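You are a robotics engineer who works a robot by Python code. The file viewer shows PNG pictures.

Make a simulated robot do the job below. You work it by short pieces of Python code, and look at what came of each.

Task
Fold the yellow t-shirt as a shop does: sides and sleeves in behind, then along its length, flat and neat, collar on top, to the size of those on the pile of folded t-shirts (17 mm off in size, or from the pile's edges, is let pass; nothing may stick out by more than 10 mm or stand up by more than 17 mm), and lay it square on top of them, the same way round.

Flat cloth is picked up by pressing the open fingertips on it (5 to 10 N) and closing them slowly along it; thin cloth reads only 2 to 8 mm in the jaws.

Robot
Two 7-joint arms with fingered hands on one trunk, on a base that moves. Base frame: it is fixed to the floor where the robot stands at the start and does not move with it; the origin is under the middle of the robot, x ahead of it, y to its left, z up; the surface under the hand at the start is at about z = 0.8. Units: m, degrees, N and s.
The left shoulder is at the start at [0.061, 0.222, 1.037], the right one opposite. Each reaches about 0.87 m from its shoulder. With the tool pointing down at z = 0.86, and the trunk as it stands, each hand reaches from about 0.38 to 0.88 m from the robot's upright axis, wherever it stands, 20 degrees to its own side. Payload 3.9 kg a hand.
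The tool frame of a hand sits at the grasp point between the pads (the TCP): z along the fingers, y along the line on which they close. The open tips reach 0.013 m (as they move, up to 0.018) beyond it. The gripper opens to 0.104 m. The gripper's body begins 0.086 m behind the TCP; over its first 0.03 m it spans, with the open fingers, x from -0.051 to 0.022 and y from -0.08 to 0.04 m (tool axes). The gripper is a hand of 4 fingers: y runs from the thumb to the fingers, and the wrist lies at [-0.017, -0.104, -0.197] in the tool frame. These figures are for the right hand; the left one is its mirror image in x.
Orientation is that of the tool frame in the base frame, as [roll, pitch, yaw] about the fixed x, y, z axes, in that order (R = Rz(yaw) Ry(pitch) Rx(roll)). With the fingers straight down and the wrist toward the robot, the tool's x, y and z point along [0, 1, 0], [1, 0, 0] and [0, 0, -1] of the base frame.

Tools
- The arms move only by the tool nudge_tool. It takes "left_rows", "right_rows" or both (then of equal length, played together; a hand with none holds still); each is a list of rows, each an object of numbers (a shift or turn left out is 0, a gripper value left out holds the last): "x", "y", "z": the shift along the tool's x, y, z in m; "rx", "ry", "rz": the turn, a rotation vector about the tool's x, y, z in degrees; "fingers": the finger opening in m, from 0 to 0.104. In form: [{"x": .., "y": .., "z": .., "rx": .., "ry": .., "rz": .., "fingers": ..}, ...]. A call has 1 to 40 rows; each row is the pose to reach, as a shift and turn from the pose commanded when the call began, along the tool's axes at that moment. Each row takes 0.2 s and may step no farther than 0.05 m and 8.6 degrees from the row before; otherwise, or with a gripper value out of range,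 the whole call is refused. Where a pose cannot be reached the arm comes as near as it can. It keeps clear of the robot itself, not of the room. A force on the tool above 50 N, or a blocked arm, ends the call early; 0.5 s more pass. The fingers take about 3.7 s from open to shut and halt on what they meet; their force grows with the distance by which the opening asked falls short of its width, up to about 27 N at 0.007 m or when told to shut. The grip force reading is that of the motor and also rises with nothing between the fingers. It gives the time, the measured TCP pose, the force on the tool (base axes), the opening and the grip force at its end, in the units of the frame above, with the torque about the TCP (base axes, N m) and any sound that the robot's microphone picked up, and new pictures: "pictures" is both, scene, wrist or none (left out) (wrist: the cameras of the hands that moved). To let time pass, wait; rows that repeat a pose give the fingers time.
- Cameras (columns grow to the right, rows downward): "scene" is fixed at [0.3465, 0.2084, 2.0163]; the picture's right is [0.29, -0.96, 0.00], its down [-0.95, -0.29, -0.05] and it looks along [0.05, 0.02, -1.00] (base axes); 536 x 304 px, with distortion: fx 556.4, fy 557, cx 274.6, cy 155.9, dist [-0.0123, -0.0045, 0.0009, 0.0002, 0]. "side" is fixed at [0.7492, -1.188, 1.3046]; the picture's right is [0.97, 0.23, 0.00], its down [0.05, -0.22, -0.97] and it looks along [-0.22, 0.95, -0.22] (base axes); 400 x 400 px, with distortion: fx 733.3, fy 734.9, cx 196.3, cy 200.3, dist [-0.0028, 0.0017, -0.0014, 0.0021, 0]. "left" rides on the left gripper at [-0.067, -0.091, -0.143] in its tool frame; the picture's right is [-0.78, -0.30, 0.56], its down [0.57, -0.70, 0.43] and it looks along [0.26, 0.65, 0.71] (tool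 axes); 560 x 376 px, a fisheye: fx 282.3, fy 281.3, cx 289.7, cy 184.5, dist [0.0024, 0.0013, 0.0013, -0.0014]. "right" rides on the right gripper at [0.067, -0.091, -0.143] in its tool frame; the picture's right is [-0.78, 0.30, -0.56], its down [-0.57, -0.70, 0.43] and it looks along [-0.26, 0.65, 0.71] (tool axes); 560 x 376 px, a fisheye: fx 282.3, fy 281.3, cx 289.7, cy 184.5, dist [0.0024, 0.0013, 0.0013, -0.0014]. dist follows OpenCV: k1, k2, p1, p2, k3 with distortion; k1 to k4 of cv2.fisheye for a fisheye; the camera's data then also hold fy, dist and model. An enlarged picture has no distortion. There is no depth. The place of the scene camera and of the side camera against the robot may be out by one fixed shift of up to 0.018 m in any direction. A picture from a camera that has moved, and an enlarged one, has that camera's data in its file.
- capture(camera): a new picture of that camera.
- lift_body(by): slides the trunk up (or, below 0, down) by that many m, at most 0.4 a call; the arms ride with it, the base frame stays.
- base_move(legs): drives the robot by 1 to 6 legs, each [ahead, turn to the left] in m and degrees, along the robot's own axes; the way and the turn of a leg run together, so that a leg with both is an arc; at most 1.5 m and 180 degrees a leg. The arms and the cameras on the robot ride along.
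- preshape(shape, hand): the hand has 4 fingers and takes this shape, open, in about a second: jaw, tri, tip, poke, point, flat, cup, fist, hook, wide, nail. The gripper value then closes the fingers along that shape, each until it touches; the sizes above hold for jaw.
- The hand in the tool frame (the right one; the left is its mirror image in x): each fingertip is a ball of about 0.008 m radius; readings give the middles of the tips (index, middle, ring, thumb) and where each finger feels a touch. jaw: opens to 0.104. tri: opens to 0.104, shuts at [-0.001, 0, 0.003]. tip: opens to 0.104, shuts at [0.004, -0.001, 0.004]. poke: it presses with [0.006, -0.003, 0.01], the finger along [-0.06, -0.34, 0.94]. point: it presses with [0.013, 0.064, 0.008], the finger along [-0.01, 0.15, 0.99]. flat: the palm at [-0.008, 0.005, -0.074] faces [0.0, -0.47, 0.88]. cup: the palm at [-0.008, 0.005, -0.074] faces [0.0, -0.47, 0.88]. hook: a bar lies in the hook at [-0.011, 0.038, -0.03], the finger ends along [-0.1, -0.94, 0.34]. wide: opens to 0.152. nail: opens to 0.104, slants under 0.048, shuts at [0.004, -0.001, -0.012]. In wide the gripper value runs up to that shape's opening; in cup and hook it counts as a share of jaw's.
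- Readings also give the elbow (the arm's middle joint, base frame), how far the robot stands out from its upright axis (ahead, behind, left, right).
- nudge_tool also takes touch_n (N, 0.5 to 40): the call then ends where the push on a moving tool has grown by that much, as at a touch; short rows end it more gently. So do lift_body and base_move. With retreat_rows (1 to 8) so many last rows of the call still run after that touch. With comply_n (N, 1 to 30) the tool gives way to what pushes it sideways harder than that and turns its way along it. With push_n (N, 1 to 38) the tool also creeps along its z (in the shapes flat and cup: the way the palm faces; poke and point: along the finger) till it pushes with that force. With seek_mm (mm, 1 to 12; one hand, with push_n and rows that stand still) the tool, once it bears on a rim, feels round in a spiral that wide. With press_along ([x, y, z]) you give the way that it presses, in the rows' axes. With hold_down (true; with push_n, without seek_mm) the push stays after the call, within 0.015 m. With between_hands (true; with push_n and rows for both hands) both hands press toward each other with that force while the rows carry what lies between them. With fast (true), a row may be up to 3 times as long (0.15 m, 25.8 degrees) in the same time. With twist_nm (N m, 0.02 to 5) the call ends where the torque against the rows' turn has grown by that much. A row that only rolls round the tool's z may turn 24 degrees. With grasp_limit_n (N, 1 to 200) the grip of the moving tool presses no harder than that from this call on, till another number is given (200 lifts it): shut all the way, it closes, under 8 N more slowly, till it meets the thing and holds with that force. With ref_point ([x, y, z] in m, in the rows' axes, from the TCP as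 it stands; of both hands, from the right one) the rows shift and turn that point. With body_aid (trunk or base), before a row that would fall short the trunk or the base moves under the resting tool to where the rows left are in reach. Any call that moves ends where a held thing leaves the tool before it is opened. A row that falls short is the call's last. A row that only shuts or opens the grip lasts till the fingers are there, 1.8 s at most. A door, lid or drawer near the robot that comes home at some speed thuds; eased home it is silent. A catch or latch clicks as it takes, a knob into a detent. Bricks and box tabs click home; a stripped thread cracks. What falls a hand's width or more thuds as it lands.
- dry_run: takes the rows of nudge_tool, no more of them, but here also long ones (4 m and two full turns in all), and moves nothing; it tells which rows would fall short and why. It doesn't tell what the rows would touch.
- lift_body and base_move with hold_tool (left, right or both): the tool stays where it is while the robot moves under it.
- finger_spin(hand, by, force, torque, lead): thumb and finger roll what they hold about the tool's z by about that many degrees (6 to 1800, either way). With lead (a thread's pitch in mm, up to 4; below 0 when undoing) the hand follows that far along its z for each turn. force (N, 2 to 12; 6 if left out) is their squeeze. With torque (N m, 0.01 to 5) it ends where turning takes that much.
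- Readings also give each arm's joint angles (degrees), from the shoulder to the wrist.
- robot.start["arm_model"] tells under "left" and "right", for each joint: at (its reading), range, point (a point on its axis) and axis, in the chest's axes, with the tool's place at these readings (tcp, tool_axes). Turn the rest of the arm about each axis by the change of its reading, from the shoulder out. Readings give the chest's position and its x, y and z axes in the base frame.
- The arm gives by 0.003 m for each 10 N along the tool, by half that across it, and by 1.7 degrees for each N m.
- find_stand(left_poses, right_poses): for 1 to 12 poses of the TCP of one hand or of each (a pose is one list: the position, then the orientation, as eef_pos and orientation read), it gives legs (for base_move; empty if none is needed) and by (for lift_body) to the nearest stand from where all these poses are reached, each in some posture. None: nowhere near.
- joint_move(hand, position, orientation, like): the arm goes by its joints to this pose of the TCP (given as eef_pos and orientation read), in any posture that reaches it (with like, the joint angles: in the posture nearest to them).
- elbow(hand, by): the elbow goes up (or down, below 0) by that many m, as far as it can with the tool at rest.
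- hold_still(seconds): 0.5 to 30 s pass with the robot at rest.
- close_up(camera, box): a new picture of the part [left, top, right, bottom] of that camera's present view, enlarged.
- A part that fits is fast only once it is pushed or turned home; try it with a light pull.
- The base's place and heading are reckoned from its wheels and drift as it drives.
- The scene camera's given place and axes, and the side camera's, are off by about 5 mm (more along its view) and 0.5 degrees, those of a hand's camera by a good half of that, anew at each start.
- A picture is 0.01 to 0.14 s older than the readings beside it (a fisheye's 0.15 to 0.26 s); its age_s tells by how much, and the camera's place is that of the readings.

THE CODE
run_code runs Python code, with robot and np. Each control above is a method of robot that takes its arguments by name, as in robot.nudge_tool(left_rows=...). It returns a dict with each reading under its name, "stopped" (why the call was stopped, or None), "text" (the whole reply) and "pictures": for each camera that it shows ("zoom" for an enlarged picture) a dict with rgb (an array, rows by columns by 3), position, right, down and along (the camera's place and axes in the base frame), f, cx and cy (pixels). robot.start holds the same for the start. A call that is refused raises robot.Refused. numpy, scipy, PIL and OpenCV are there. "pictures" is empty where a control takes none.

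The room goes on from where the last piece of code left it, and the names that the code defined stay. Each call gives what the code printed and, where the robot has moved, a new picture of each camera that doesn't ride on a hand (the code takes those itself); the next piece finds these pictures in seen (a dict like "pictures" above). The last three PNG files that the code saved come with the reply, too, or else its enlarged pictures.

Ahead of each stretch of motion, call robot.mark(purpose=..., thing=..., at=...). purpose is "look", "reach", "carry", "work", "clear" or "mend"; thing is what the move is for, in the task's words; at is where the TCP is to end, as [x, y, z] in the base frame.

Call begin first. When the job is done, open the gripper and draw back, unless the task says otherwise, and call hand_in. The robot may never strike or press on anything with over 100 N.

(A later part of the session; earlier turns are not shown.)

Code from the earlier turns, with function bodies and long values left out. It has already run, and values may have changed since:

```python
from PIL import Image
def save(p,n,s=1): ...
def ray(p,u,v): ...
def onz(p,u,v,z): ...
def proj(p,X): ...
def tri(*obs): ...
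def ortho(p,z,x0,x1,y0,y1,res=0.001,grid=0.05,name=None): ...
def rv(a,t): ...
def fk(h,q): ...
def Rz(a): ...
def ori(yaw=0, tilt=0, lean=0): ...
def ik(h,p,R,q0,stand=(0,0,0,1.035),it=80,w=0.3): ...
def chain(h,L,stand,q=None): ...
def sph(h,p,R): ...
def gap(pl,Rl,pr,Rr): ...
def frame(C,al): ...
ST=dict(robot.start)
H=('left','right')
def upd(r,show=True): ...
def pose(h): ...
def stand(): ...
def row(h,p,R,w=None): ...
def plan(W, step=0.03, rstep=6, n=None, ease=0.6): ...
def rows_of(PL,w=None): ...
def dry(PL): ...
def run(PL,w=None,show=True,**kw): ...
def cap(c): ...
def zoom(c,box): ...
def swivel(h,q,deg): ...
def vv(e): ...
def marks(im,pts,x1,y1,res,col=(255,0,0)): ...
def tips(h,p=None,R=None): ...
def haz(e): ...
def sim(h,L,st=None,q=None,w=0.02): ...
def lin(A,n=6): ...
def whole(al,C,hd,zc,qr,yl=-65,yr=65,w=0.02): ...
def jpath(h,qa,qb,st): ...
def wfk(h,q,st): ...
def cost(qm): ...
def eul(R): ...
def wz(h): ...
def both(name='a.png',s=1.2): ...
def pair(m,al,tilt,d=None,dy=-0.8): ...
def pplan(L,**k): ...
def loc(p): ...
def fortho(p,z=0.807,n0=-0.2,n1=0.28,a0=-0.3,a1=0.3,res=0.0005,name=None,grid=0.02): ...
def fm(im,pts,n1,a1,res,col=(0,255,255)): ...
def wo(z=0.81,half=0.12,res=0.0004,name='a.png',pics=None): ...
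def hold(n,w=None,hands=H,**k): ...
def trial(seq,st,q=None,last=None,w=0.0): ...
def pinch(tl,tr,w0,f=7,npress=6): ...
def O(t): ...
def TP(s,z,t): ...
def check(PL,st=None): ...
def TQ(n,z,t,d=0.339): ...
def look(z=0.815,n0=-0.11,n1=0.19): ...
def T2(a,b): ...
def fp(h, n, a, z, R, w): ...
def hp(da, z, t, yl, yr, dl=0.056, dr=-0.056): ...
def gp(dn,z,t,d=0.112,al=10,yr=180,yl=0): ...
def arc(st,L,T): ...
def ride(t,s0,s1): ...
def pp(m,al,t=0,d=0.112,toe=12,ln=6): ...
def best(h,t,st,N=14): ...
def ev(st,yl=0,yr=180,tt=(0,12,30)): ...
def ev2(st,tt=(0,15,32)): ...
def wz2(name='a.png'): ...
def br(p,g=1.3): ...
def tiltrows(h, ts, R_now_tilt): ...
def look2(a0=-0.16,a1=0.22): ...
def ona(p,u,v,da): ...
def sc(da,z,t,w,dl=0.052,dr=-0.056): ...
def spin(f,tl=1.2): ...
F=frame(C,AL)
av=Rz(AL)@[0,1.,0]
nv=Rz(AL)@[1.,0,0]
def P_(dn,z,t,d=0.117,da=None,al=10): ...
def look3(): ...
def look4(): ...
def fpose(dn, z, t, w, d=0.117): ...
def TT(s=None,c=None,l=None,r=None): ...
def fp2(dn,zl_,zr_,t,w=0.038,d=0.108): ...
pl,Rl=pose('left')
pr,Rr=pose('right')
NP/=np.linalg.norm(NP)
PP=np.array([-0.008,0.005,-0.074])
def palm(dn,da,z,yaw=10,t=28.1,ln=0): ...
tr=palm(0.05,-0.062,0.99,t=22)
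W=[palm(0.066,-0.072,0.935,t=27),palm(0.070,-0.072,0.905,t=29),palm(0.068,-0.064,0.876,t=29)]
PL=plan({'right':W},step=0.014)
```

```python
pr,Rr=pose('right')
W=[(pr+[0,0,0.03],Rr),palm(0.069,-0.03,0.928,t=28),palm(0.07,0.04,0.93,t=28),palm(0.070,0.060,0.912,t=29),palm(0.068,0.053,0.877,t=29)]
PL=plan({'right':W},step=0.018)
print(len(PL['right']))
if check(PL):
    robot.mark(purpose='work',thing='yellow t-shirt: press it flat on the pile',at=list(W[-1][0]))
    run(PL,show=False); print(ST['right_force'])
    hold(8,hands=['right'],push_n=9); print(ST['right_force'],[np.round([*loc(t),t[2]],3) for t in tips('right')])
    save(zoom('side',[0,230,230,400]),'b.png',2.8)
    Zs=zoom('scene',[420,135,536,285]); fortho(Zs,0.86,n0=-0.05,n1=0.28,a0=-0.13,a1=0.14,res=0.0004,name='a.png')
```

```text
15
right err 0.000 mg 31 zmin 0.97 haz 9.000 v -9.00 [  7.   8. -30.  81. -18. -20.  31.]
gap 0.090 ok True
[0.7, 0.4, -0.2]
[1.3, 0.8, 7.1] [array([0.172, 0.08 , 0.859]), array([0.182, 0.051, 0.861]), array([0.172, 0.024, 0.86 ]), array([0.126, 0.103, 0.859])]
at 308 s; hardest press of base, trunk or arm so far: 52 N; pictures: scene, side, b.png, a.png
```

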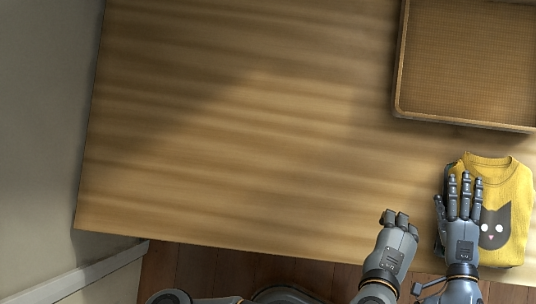

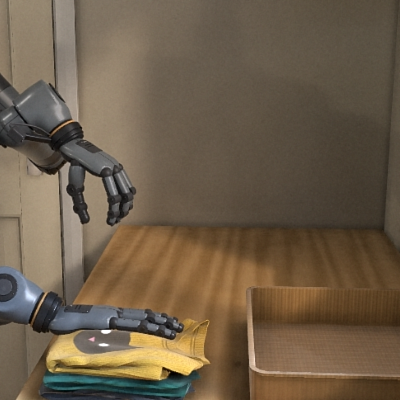

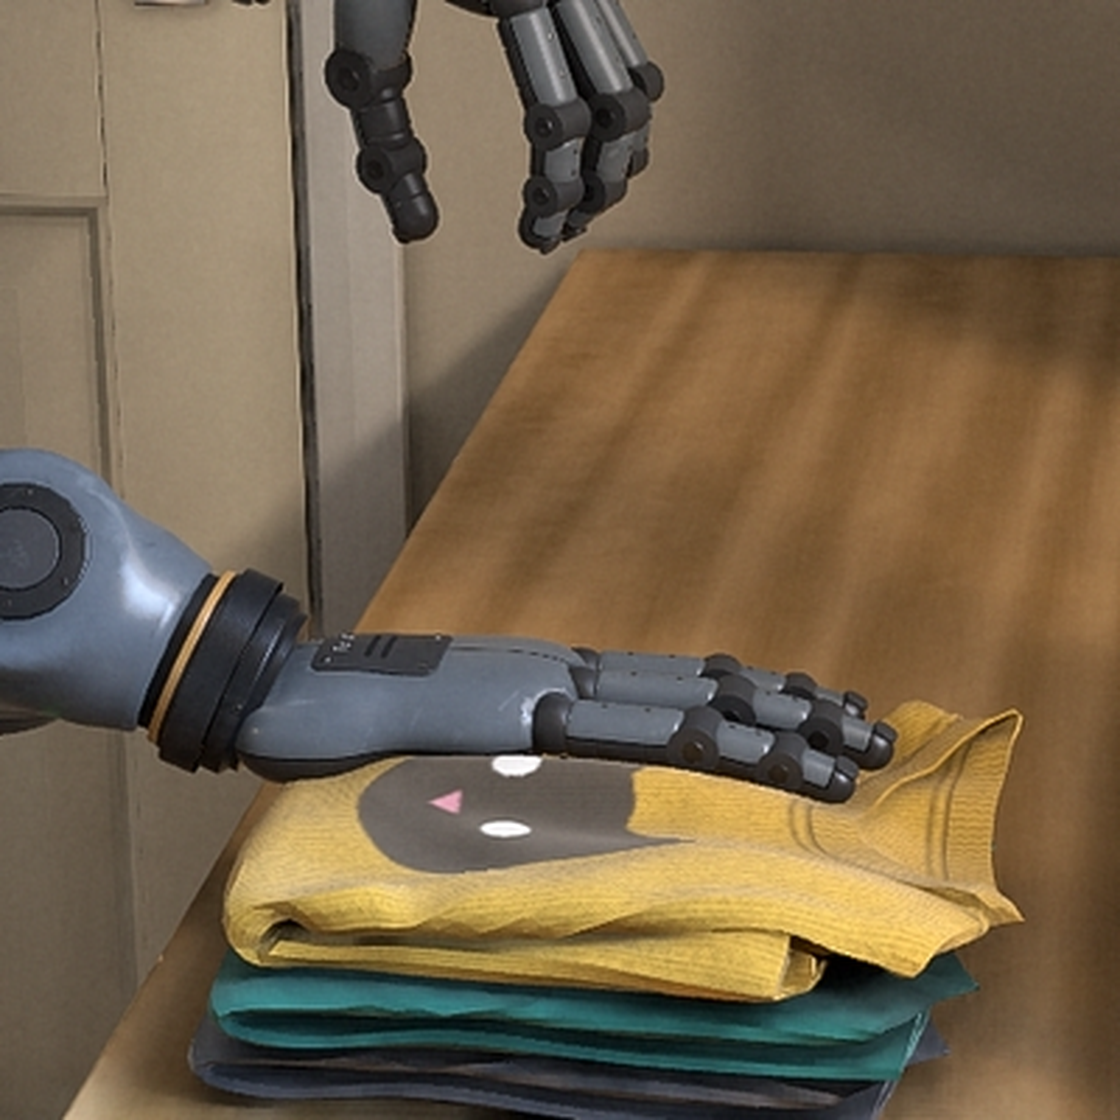

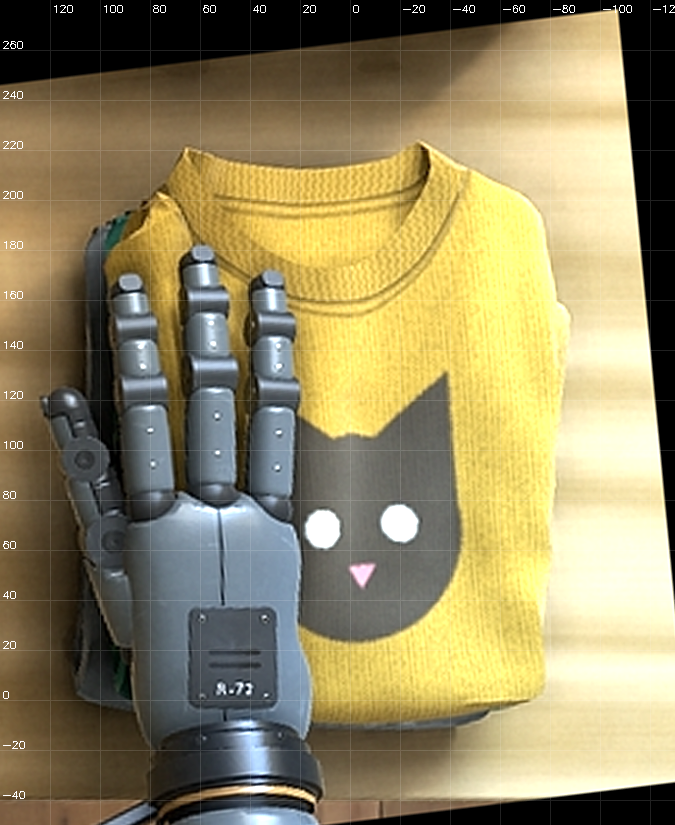

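```python
pr,Rr=pose('right')
W=[(pr+[0,0,0.03],Rr),palm(0.04,0.03,0.95,t=26),palm(-0.04,-0.04,1.0,t=18),palm(-0.10,-0.09,1.03,t=10)]
PL=plan({'right':W},step=0.025)
print(len(PL['right']))
if check(PL):
    robot.mark(purpose='clear',thing='yellow t-shirt on the pile',at=list(W[-1][0]))
    run(PL)
    sd=zoom('side',[30,285,230,400]); save(sd,'b.png',3.2)
    Zs=zoom('scene',[420,135,536,285]); fortho(Zs,0.86,n0=-0.05,n1=0.28,a0=-0.13,a1=0.14,res=0.0004,name='a.png'); save(Zs,'c.png',2.5)
```

```text
16
right err 0.000 mg 11 zmin 0.97 haz 9.000 v -9.00 [ -8.  65. -17. 133.  33. -48.  32.]
gap 0.098 ok True
t 312.2 stopped: None | base [-0.1926, -0.0196, -10.3] chest z 1.255 out [0.61, 0.24, 0.44, 0.56]
  l [0.3185, -0.0326, 0.9897] [175.1, 0.2, 80.1] F [0.1, 0.3, 0.0] w 0.0367 g 0.1 
     q [24.9, 37.1, -47.3, 128.8, 7.3, -92.2, 63.3] elb [0.0841, 0.306, 1.046]
  r [0.2513, -0.3532, 0.9518] [170.4, -0.4, 100.2] F [0.5, 0.3, -0.2] w 0.0 g 0.0 
     q [-7.4, 66.3, -17.5, 132.3, 34.3, -46.5, 31.5] elb [-0.2108, -0.509, 1.129]
   right joints allow a turn about the tool's z of [110.0, -220.0]
   hardest press of base, trunk or arm so far 52 N
   stops so far 1
at 312 s; hardest press of base, trunk or arm so far: 52 N; pictures: scene, side, b.png, a.png, c.png
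```

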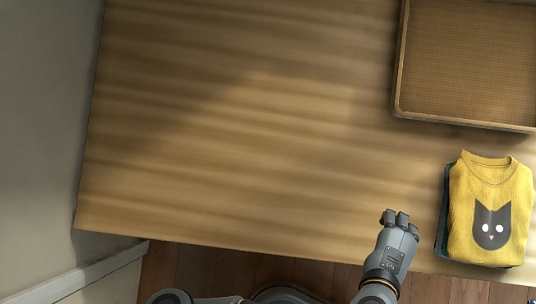

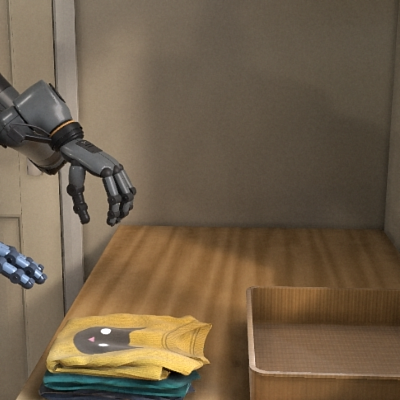

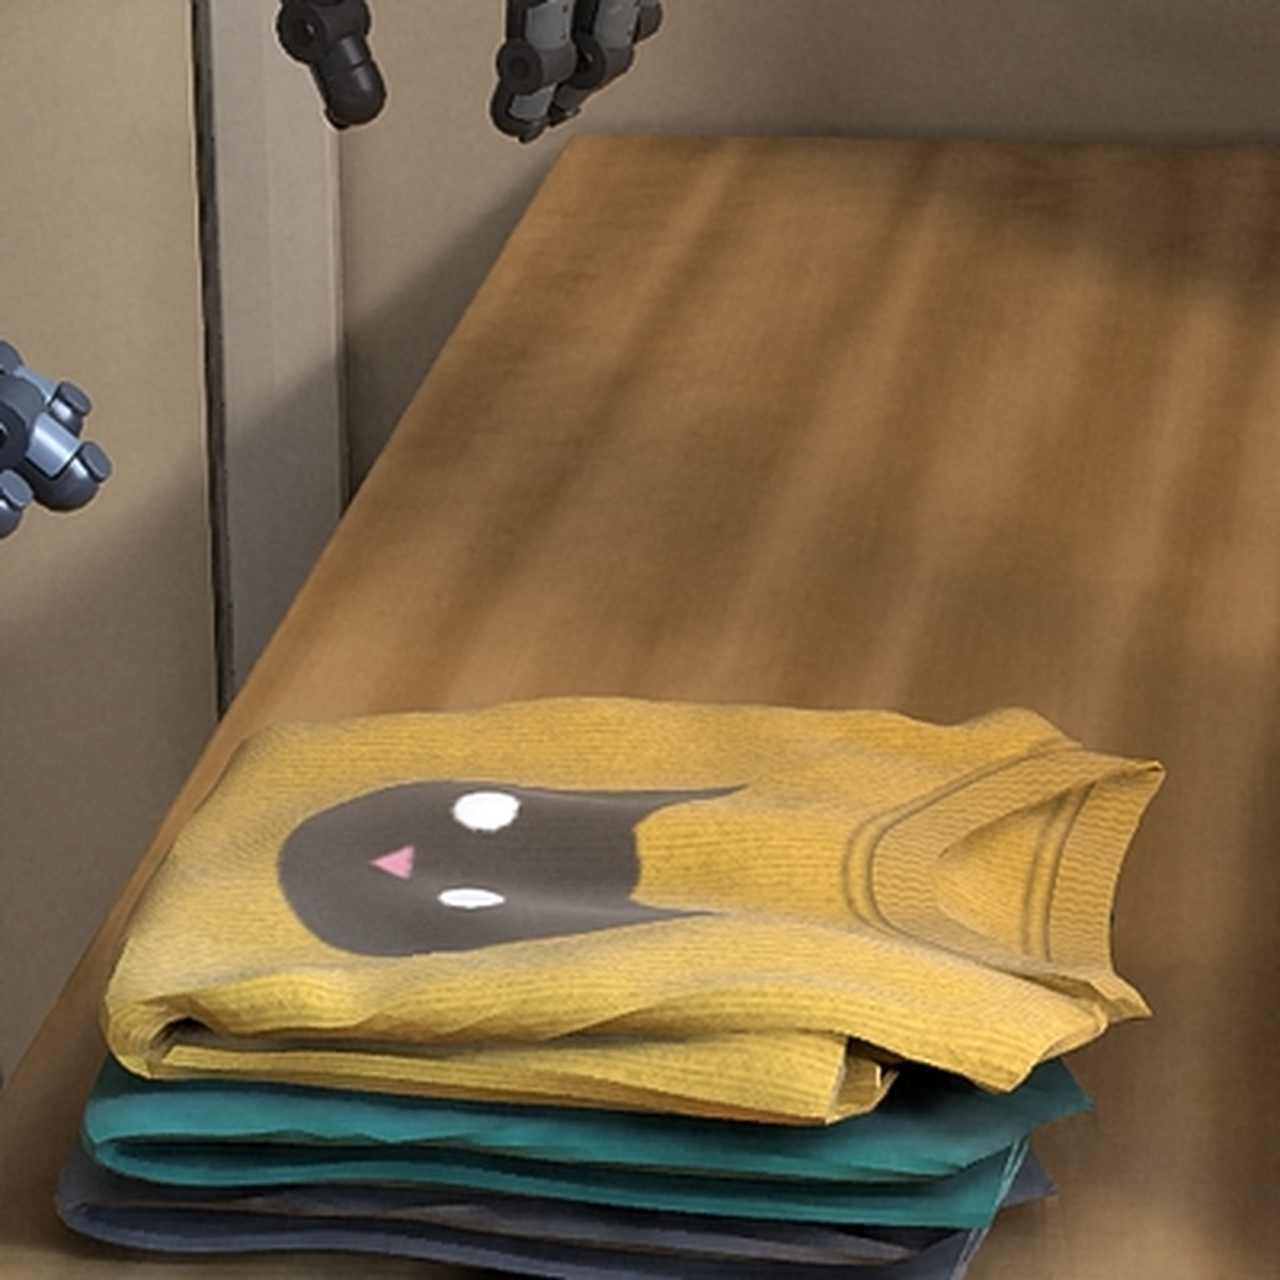

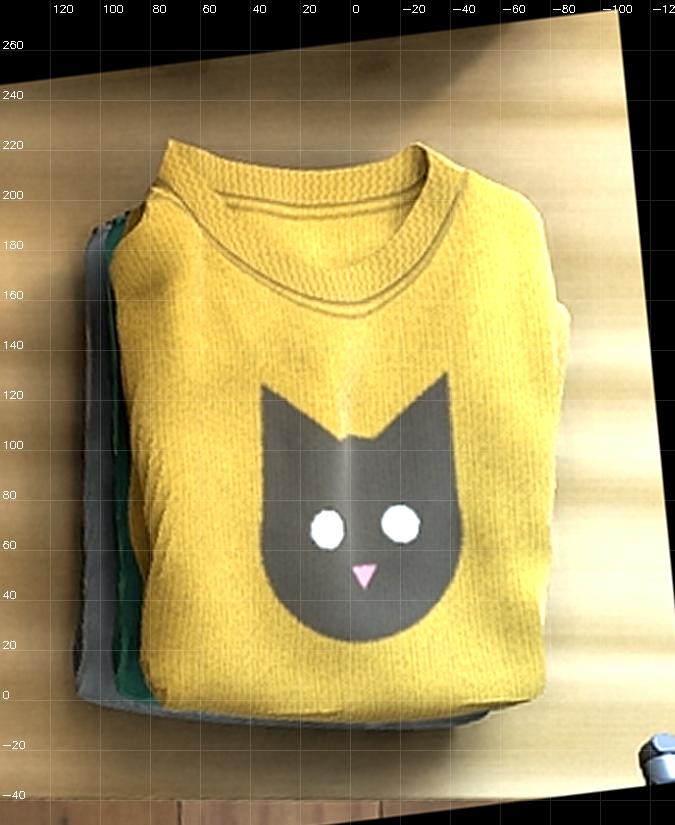

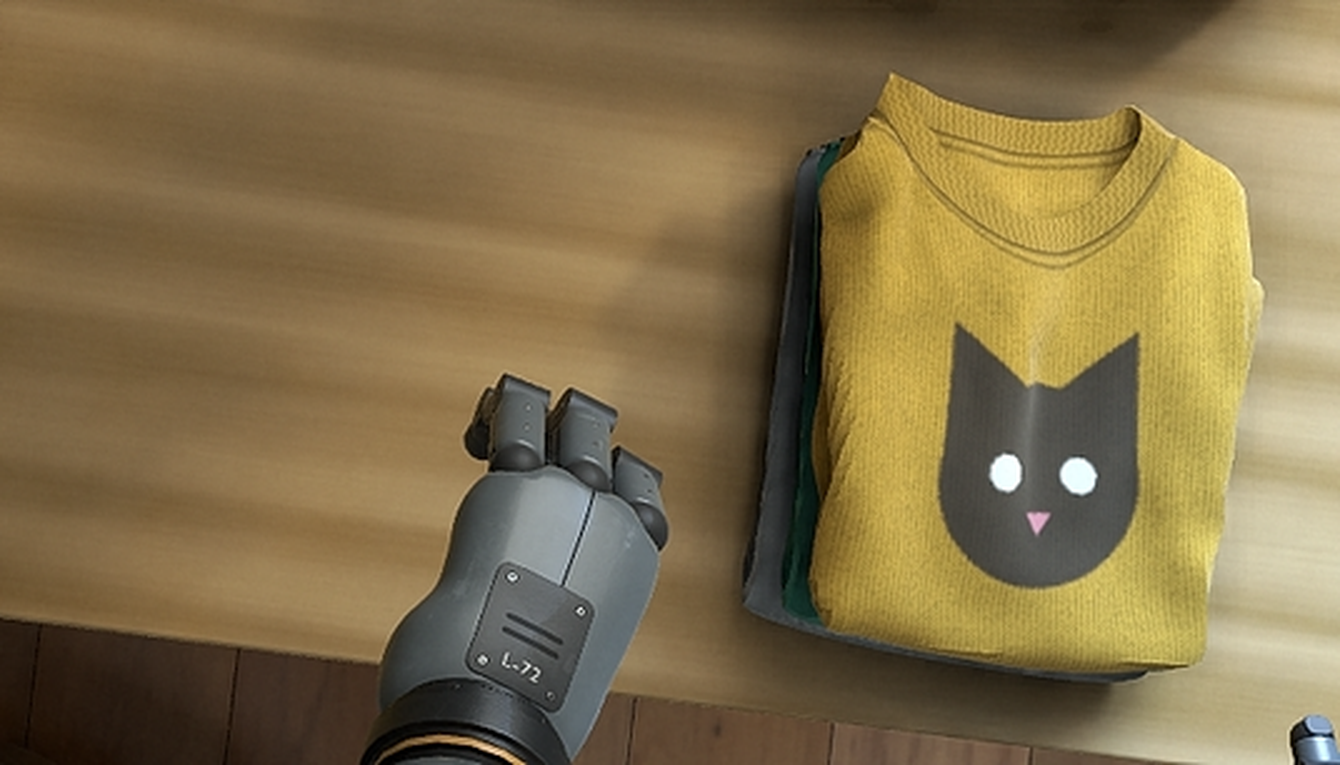

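```python
robot.mark(purpose='work',thing='yellow t-shirt: square its sides with the pile',at=list(F(0.09,-0.107,0.853)))
upd(robot.preshape(shape='jaw',hand='right'),False); print(ST['right_width'],ST['right_fingertips'])
def ip(h,dn,da,z,R): return F(dn,da,z)-R@np.array(ST[h+'_fingertips'][0]),R
RL=ori(10,0,-18); RR=ori(10,0,18)
PL=plan({'left':[ip('left',0.14,0.15,0.93,ori(3,2,-10)),ip('left',0.172,0.112,0.875,RL),ip('left',0.172,0.104,0.863,RL)],
         'right':[ip('right',0.11,-0.125,0.925,ori(10,4,12)),ip('right',0.147,-0.127,0.866,RR),ip('right',0.147,-0.118,0.854,RR)]},step=0.022)
print(len(PL['left']))
if check(PL):
    run(PL,show=False)
    for h in H: print([np.round([*loc(t),t[2]],3) for t in tips(h)])
    save(zoom('side',[30,285,230,400]),'b.png',3.2)
    save({'rgb':np.hstack([zoom('left',[270,60,510,300])['rgb'],zoom('right',[70,60,310,300])['rgb']])},'c.png',1.3)
    Zs=zoom('scene',[420,135,536,285]); fortho(Zs,0.858,n0=-0.05,n1=0.28,a0=-0.13,a1=0.14,res=0.0004,name='a.png')
```

```text
0.0999 [[0.0113, 0.0614, 0.0015], [-0.012, 0.063, 0.0038], [-0.0358, 0.0613, -0.0011], [0.0089, -0.0545, 0.0033]]
14
left err 0.000 mg 16 zmin 1.03 haz 0.220 v 0.28 [ 32.  18. -47.  83.   3. -65.  83.]
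right err 0.000 mg 14 zmin 1.10 haz 9.000 v -9.00 [ 37.  42. -36.  71.  73. -48.  -1.]
gap 0.159 ok True
[array([0.171, 0.104, 0.862]), array([0.173, 0.124, 0.857]), array([0.173, 0.145, 0.854]), array([0.115, 0.114, 0.86 ])]
[array([ 0.144, -0.116,  0.853]), array([ 0.146, -0.138,  0.846]), array([ 0.146, -0.163,  0.842]), array([ 0.027, -0.128,  0.85 ])]
at 318 s; hardest press of base, trunk or arm so far: 52 N; pictures: scene, side, b.png, c.png, a.png
```

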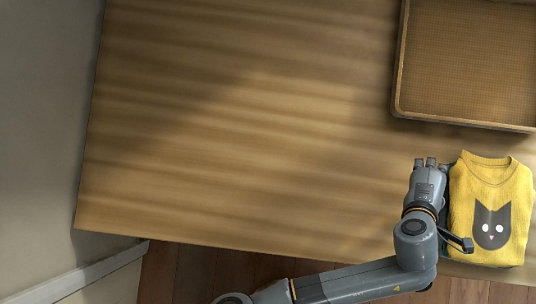

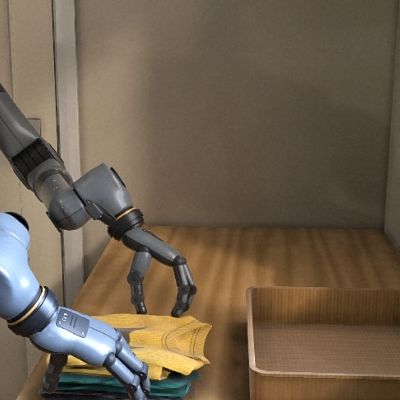

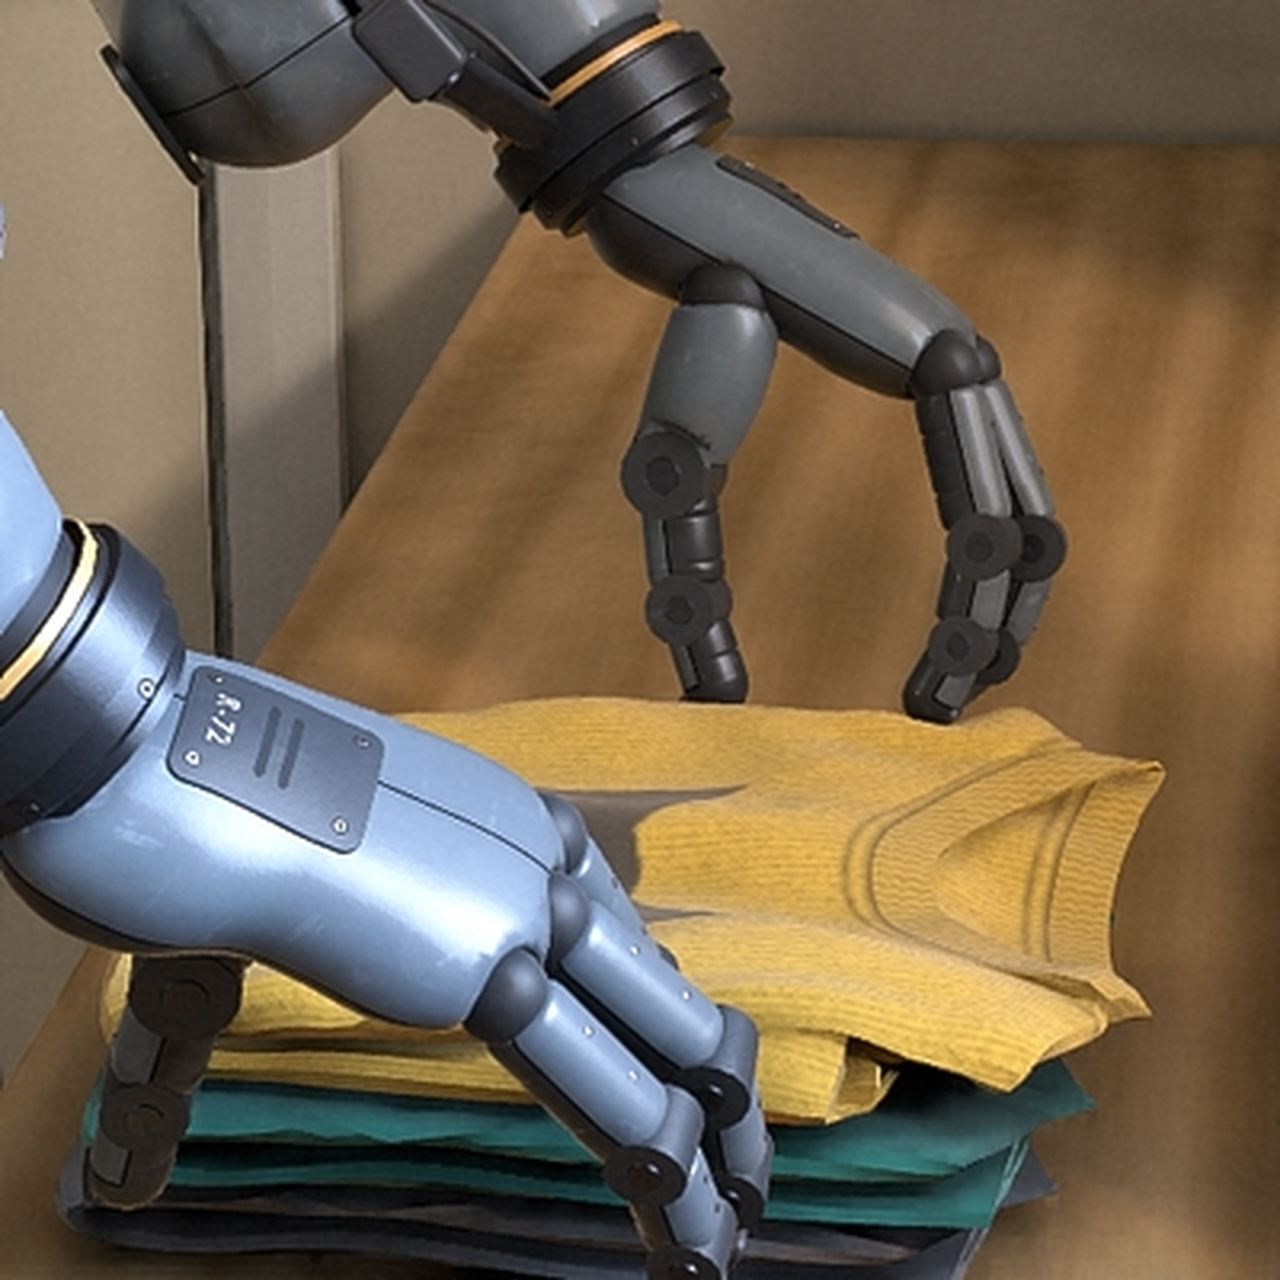

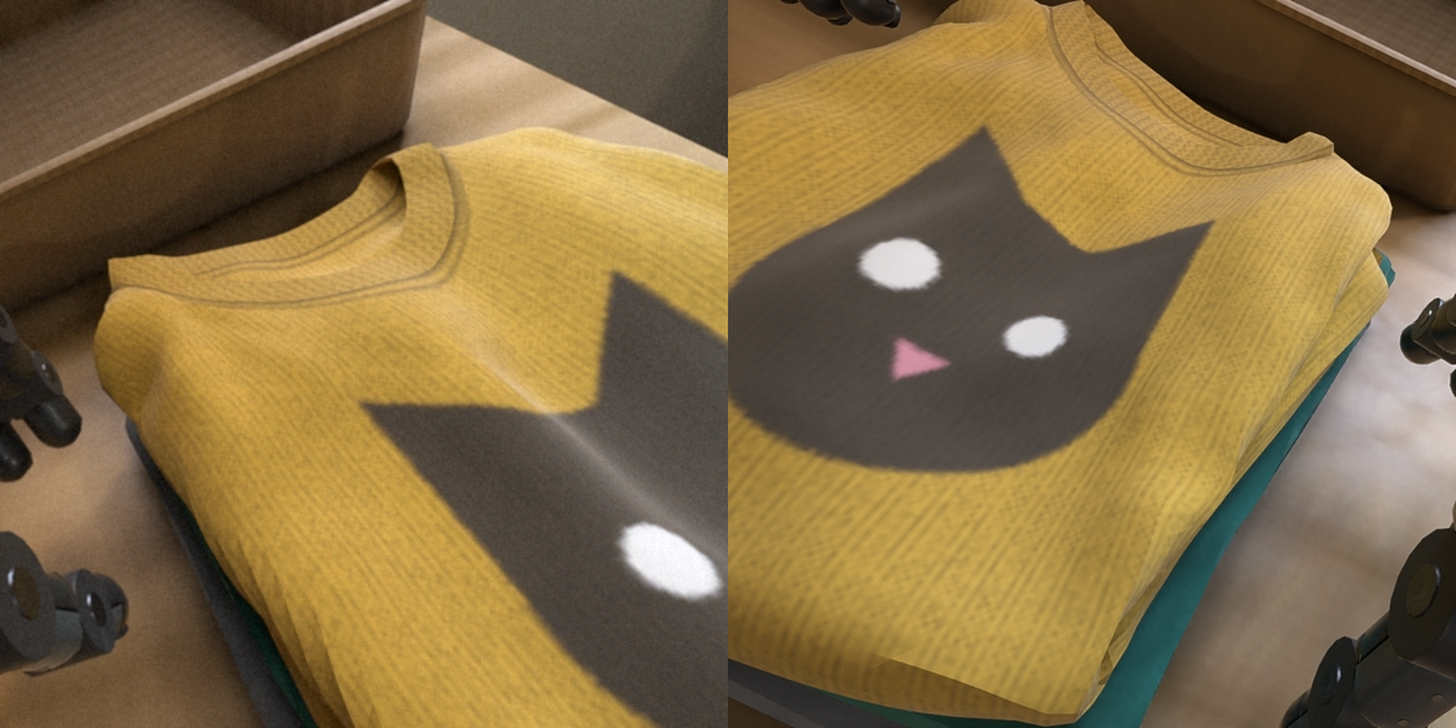

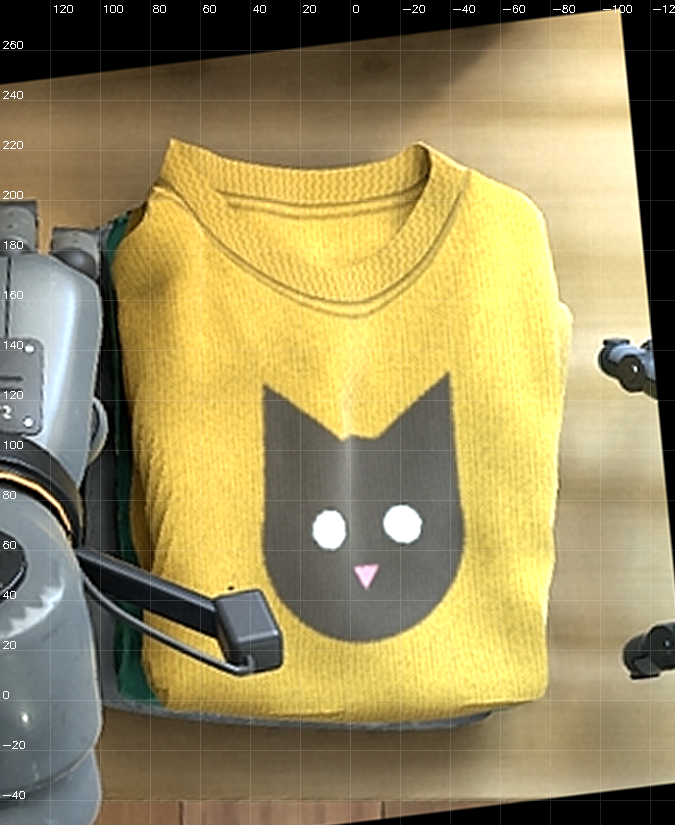

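```python
pl,Rl=pose('left'); pr,Rr=pose('right')
f=[0.15,0.4,0.65,0.87,1.0,1.0]
PL={'left':[(pl-0.019*s*av+[0,0,-0.002*min(1,2*s)],Rl) for s in f],'right':[(pr+0.022*s*av+0.010*min(1,2*s)*nv+[0,0,0.001],Rr) for s in f]}
if check(PL):
    run(PL,show=False); print([ST[h+'_force'] for h in H])
    Zs=zoom('scene',[420,135,536,285]); i1=fortho(Zs,0.858,n0=-0.05,n1=0.28,a0=-0.13,a1=0.14,res=0.0004)
    pl,Rl=pose('left'); pr,Rr=pose('right')
    PL=plan({'left':[(pl+0.02*av,Rl),(pl+0.035*av+[0,0,0.03]-0.01*nv,Rl),(pl+0.05*av+[0,0,0.06]-0.04*nv,ori(8,0,-10))],'right':[(pr-0.02*av,Rr),(pr-0.035*av+[0,0,0.03]-0.01*nv,Rr),(pr-0.05*av+[0,0,0.06]-0.04*nv,ori(10,0,10))]},step=0.016)
    if check(PL):
        robot.mark(purpose='clear',thing='yellow t-shirt on the pile',at=list(PL['right'][-1][0]))
        run(PL,show=False)
    Zs=zoom('scene',[420,135,536,285]); i2=fortho(Zs,0.858,n0=-0.05,n1=0.28,a0=-0.13,a1=0.14,res=0.0004)
    Image.fromarray(np.hstack([i1,i2])).save('a.png')
    sd=zoom('side',[30,285,230,400]); save(sd,'b.png',3.2)
    zl=zoom('left',[290,40,550,300]); zr=zoom('right',[30,40,290,300])
    save({'rgb':np.hstack([zl['rgb'],zr['rgb']])},'c.png',1.3)
```

```text
left err 0.000 mg 37 zmin 1.03 haz 0.327 v 0.18 [ 34.  14. -47.  79.   2. -65.  83.]
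right err 0.000 mg 63 zmin 1.09 haz 9.000 v -9.00 [ 37.  40. -37.  72.  69. -48.   3.]
gap 0.116 ok True
[[0.5, 1.2, -0.2], [0.6, 0.1, -0.1]]
left err 0.000 mg 32 zmin 1.03 haz 0.303 v 0.20 [ 32.  22. -47.  99.   5. -83.  78.]
right err 0.000 mg 57 zmin 1.09 haz 9.000 v -9.00 [ 33.  52. -34.  87.  66. -53.   8.]
gap 0.131 ok True
at 325 s; hardest press of base, trunk or arm so far: 52 N; pictures: scene, side, a.png, b.png, c.png
```

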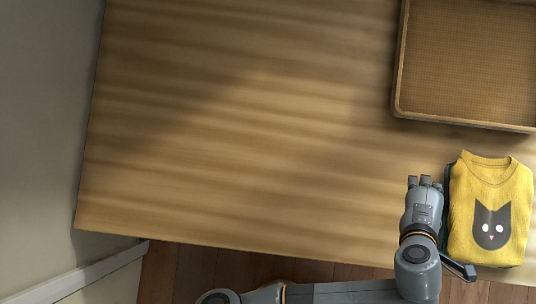

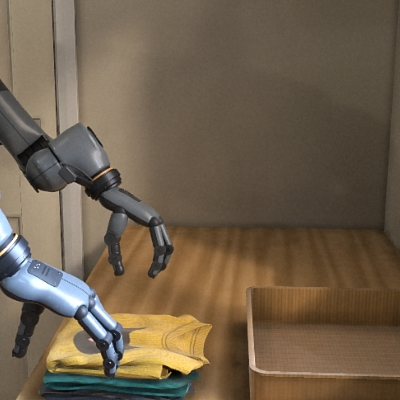

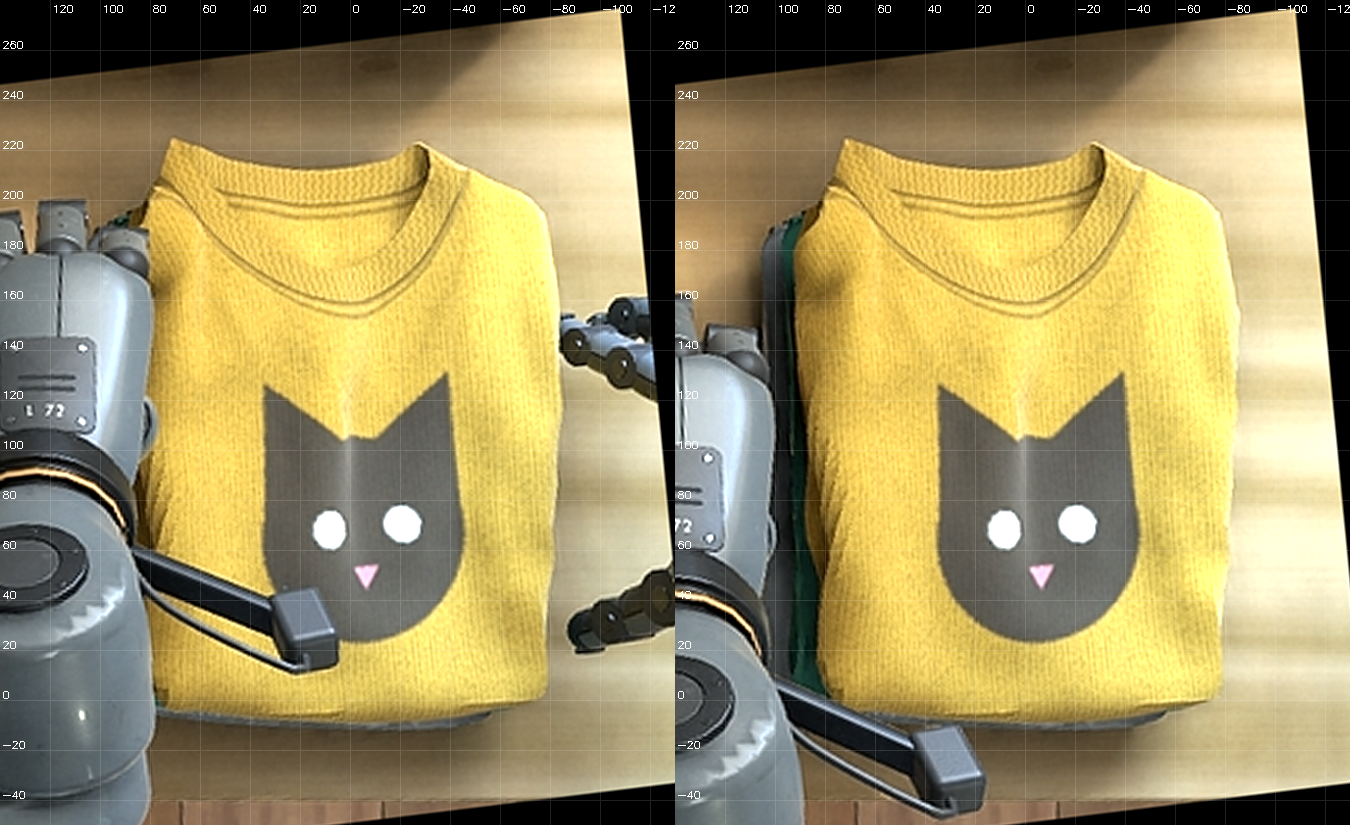

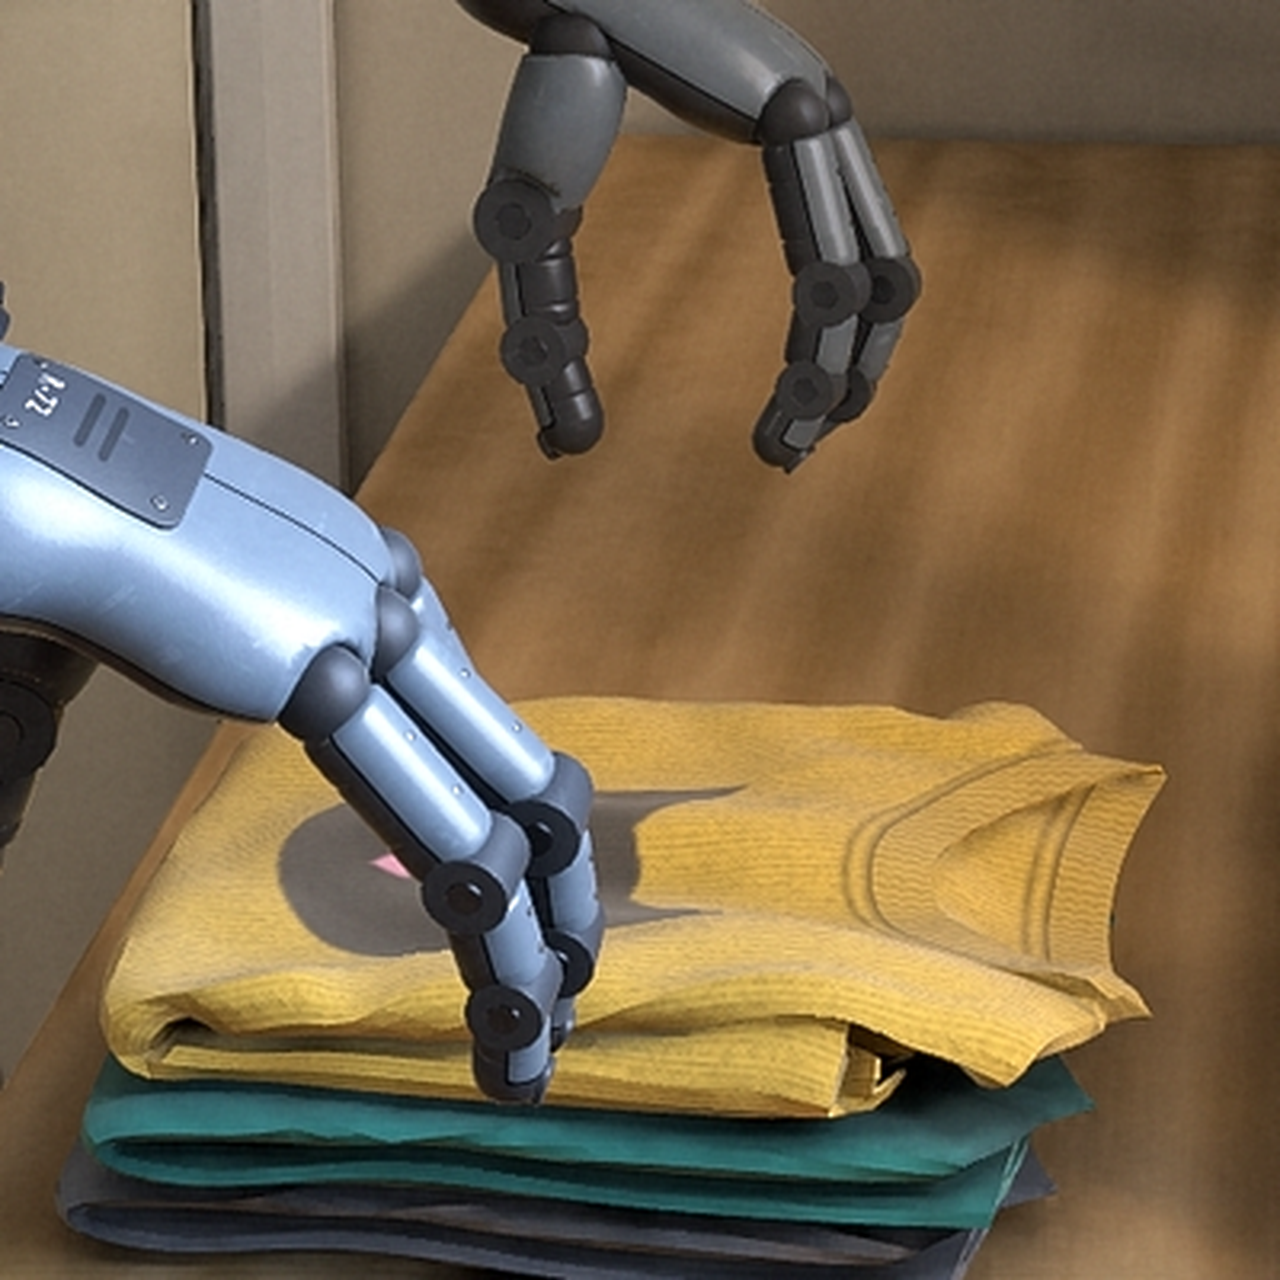

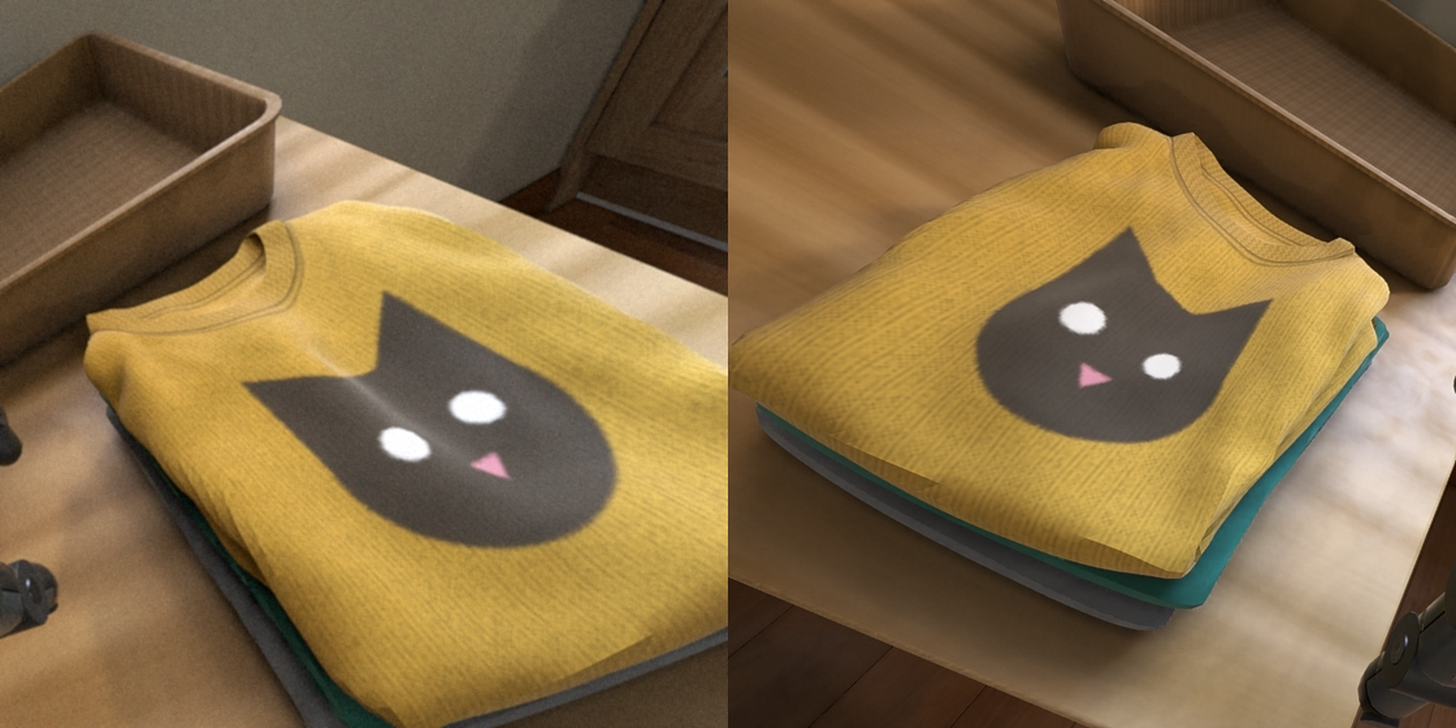

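```python
def tp(h,dn,da,z,R,w):
    t=np.array([0.011 if h=='left' else -0.011,0.008+w/2,0.004]); return F(dn,da,z)-R@t,R
RL=ori(-40,0,-3); RR=ori(10,24,2)
WL=[tp('left',0.11,0.07,0.92,ori(-18,0,-5),0.037),tp('left',0.085,0.03,0.895,RL,0.037),tp('left',0.085,0.03,0.866,RL,0.037)]
WR=[tp('right',0.02,-0.09,0.93,ori(10,10,6),0.07),tp('right',-0.028,-0.02,0.895,RR,0.05),tp('right',-0.028,-0.008,0.861,RR,0.05)]
PL=plan({'left':WL,'right':WR},step=0.02)
print(len(PL['left']),check(PL),gap(*WL[-1],*tp('right',0,-0.008,0.861,RR,0.05)))
p,R=WR[-1]; th=p+R@[0,-0.033,0.003]; print('thumb',loc(th),th[2]); cam=p+R@[0.067,-0.091,-0.143]; print('cam',loc(cam),cam[2])
```

```text
left err 0.000 mg 32 zmin 1.03 haz 0.306 v 0.20 [ 42.  19. -58.  85.  26. -59.  40.]
right err 0.000 mg 19 zmin 1.02 haz 9.000 v -9.00 [-13.  37. -31. 117.  -5. -28.  35.]
gap 0.059 ok True
15 True 0.03564912443113375
thumb [-0.0887  0.0039] 0.8354686179873958
cam [-0.2011  0.067 ] 0.9475269165637333
at 325 s; hardest press of base, trunk or arm so far: 52 N; pictures: none, as the robot has not moved
```

```python
robot.mark(purpose='work',thing='yellow t-shirt: tuck its fold in to the size of the pile',at=list(tp('right',-0.005,-0.008,0.861,RR,0.05)[0]))
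run(PL,{'right':0.05},show=False)
hold(4,hands=['left'],push_n=3.5); print(ST['left_force'],ST['right_width'])
for h in H: print([np.round([*loc(t),t[2]],3) for t in tips(h)])
sd=zoom('side',[0,280,160,400]); save(sd,'b.png',3)
Zs=zoom('scene',[420,150,536,304]); fortho(Zs,0.858,n0=-0.07,n1=0.25,a0=-0.13,a1=0.14,res=0.0004,name='a.png')
save(zoom('right',[150,80,370,300]),'c.png',1.5)
```

```text
[0.7, 0.5, 1.7] 0.0495
[array([0.07 , 0.015, 0.864]), array([0.086, 0.028, 0.865]), array([0.102, 0.042, 0.867]), array([0.041, 0.065, 0.865])]
[array([-0.03 ,  0.012,  0.861]), array([-0.029, -0.008,  0.861]), array([-0.031, -0.03 ,  0.864]), array([-0.091,  0.004,  0.835])]
at 331 s; hardest press of base, trunk or arm so far: 52 N; pictures: scene, side, b.png, a.png, c.png
```

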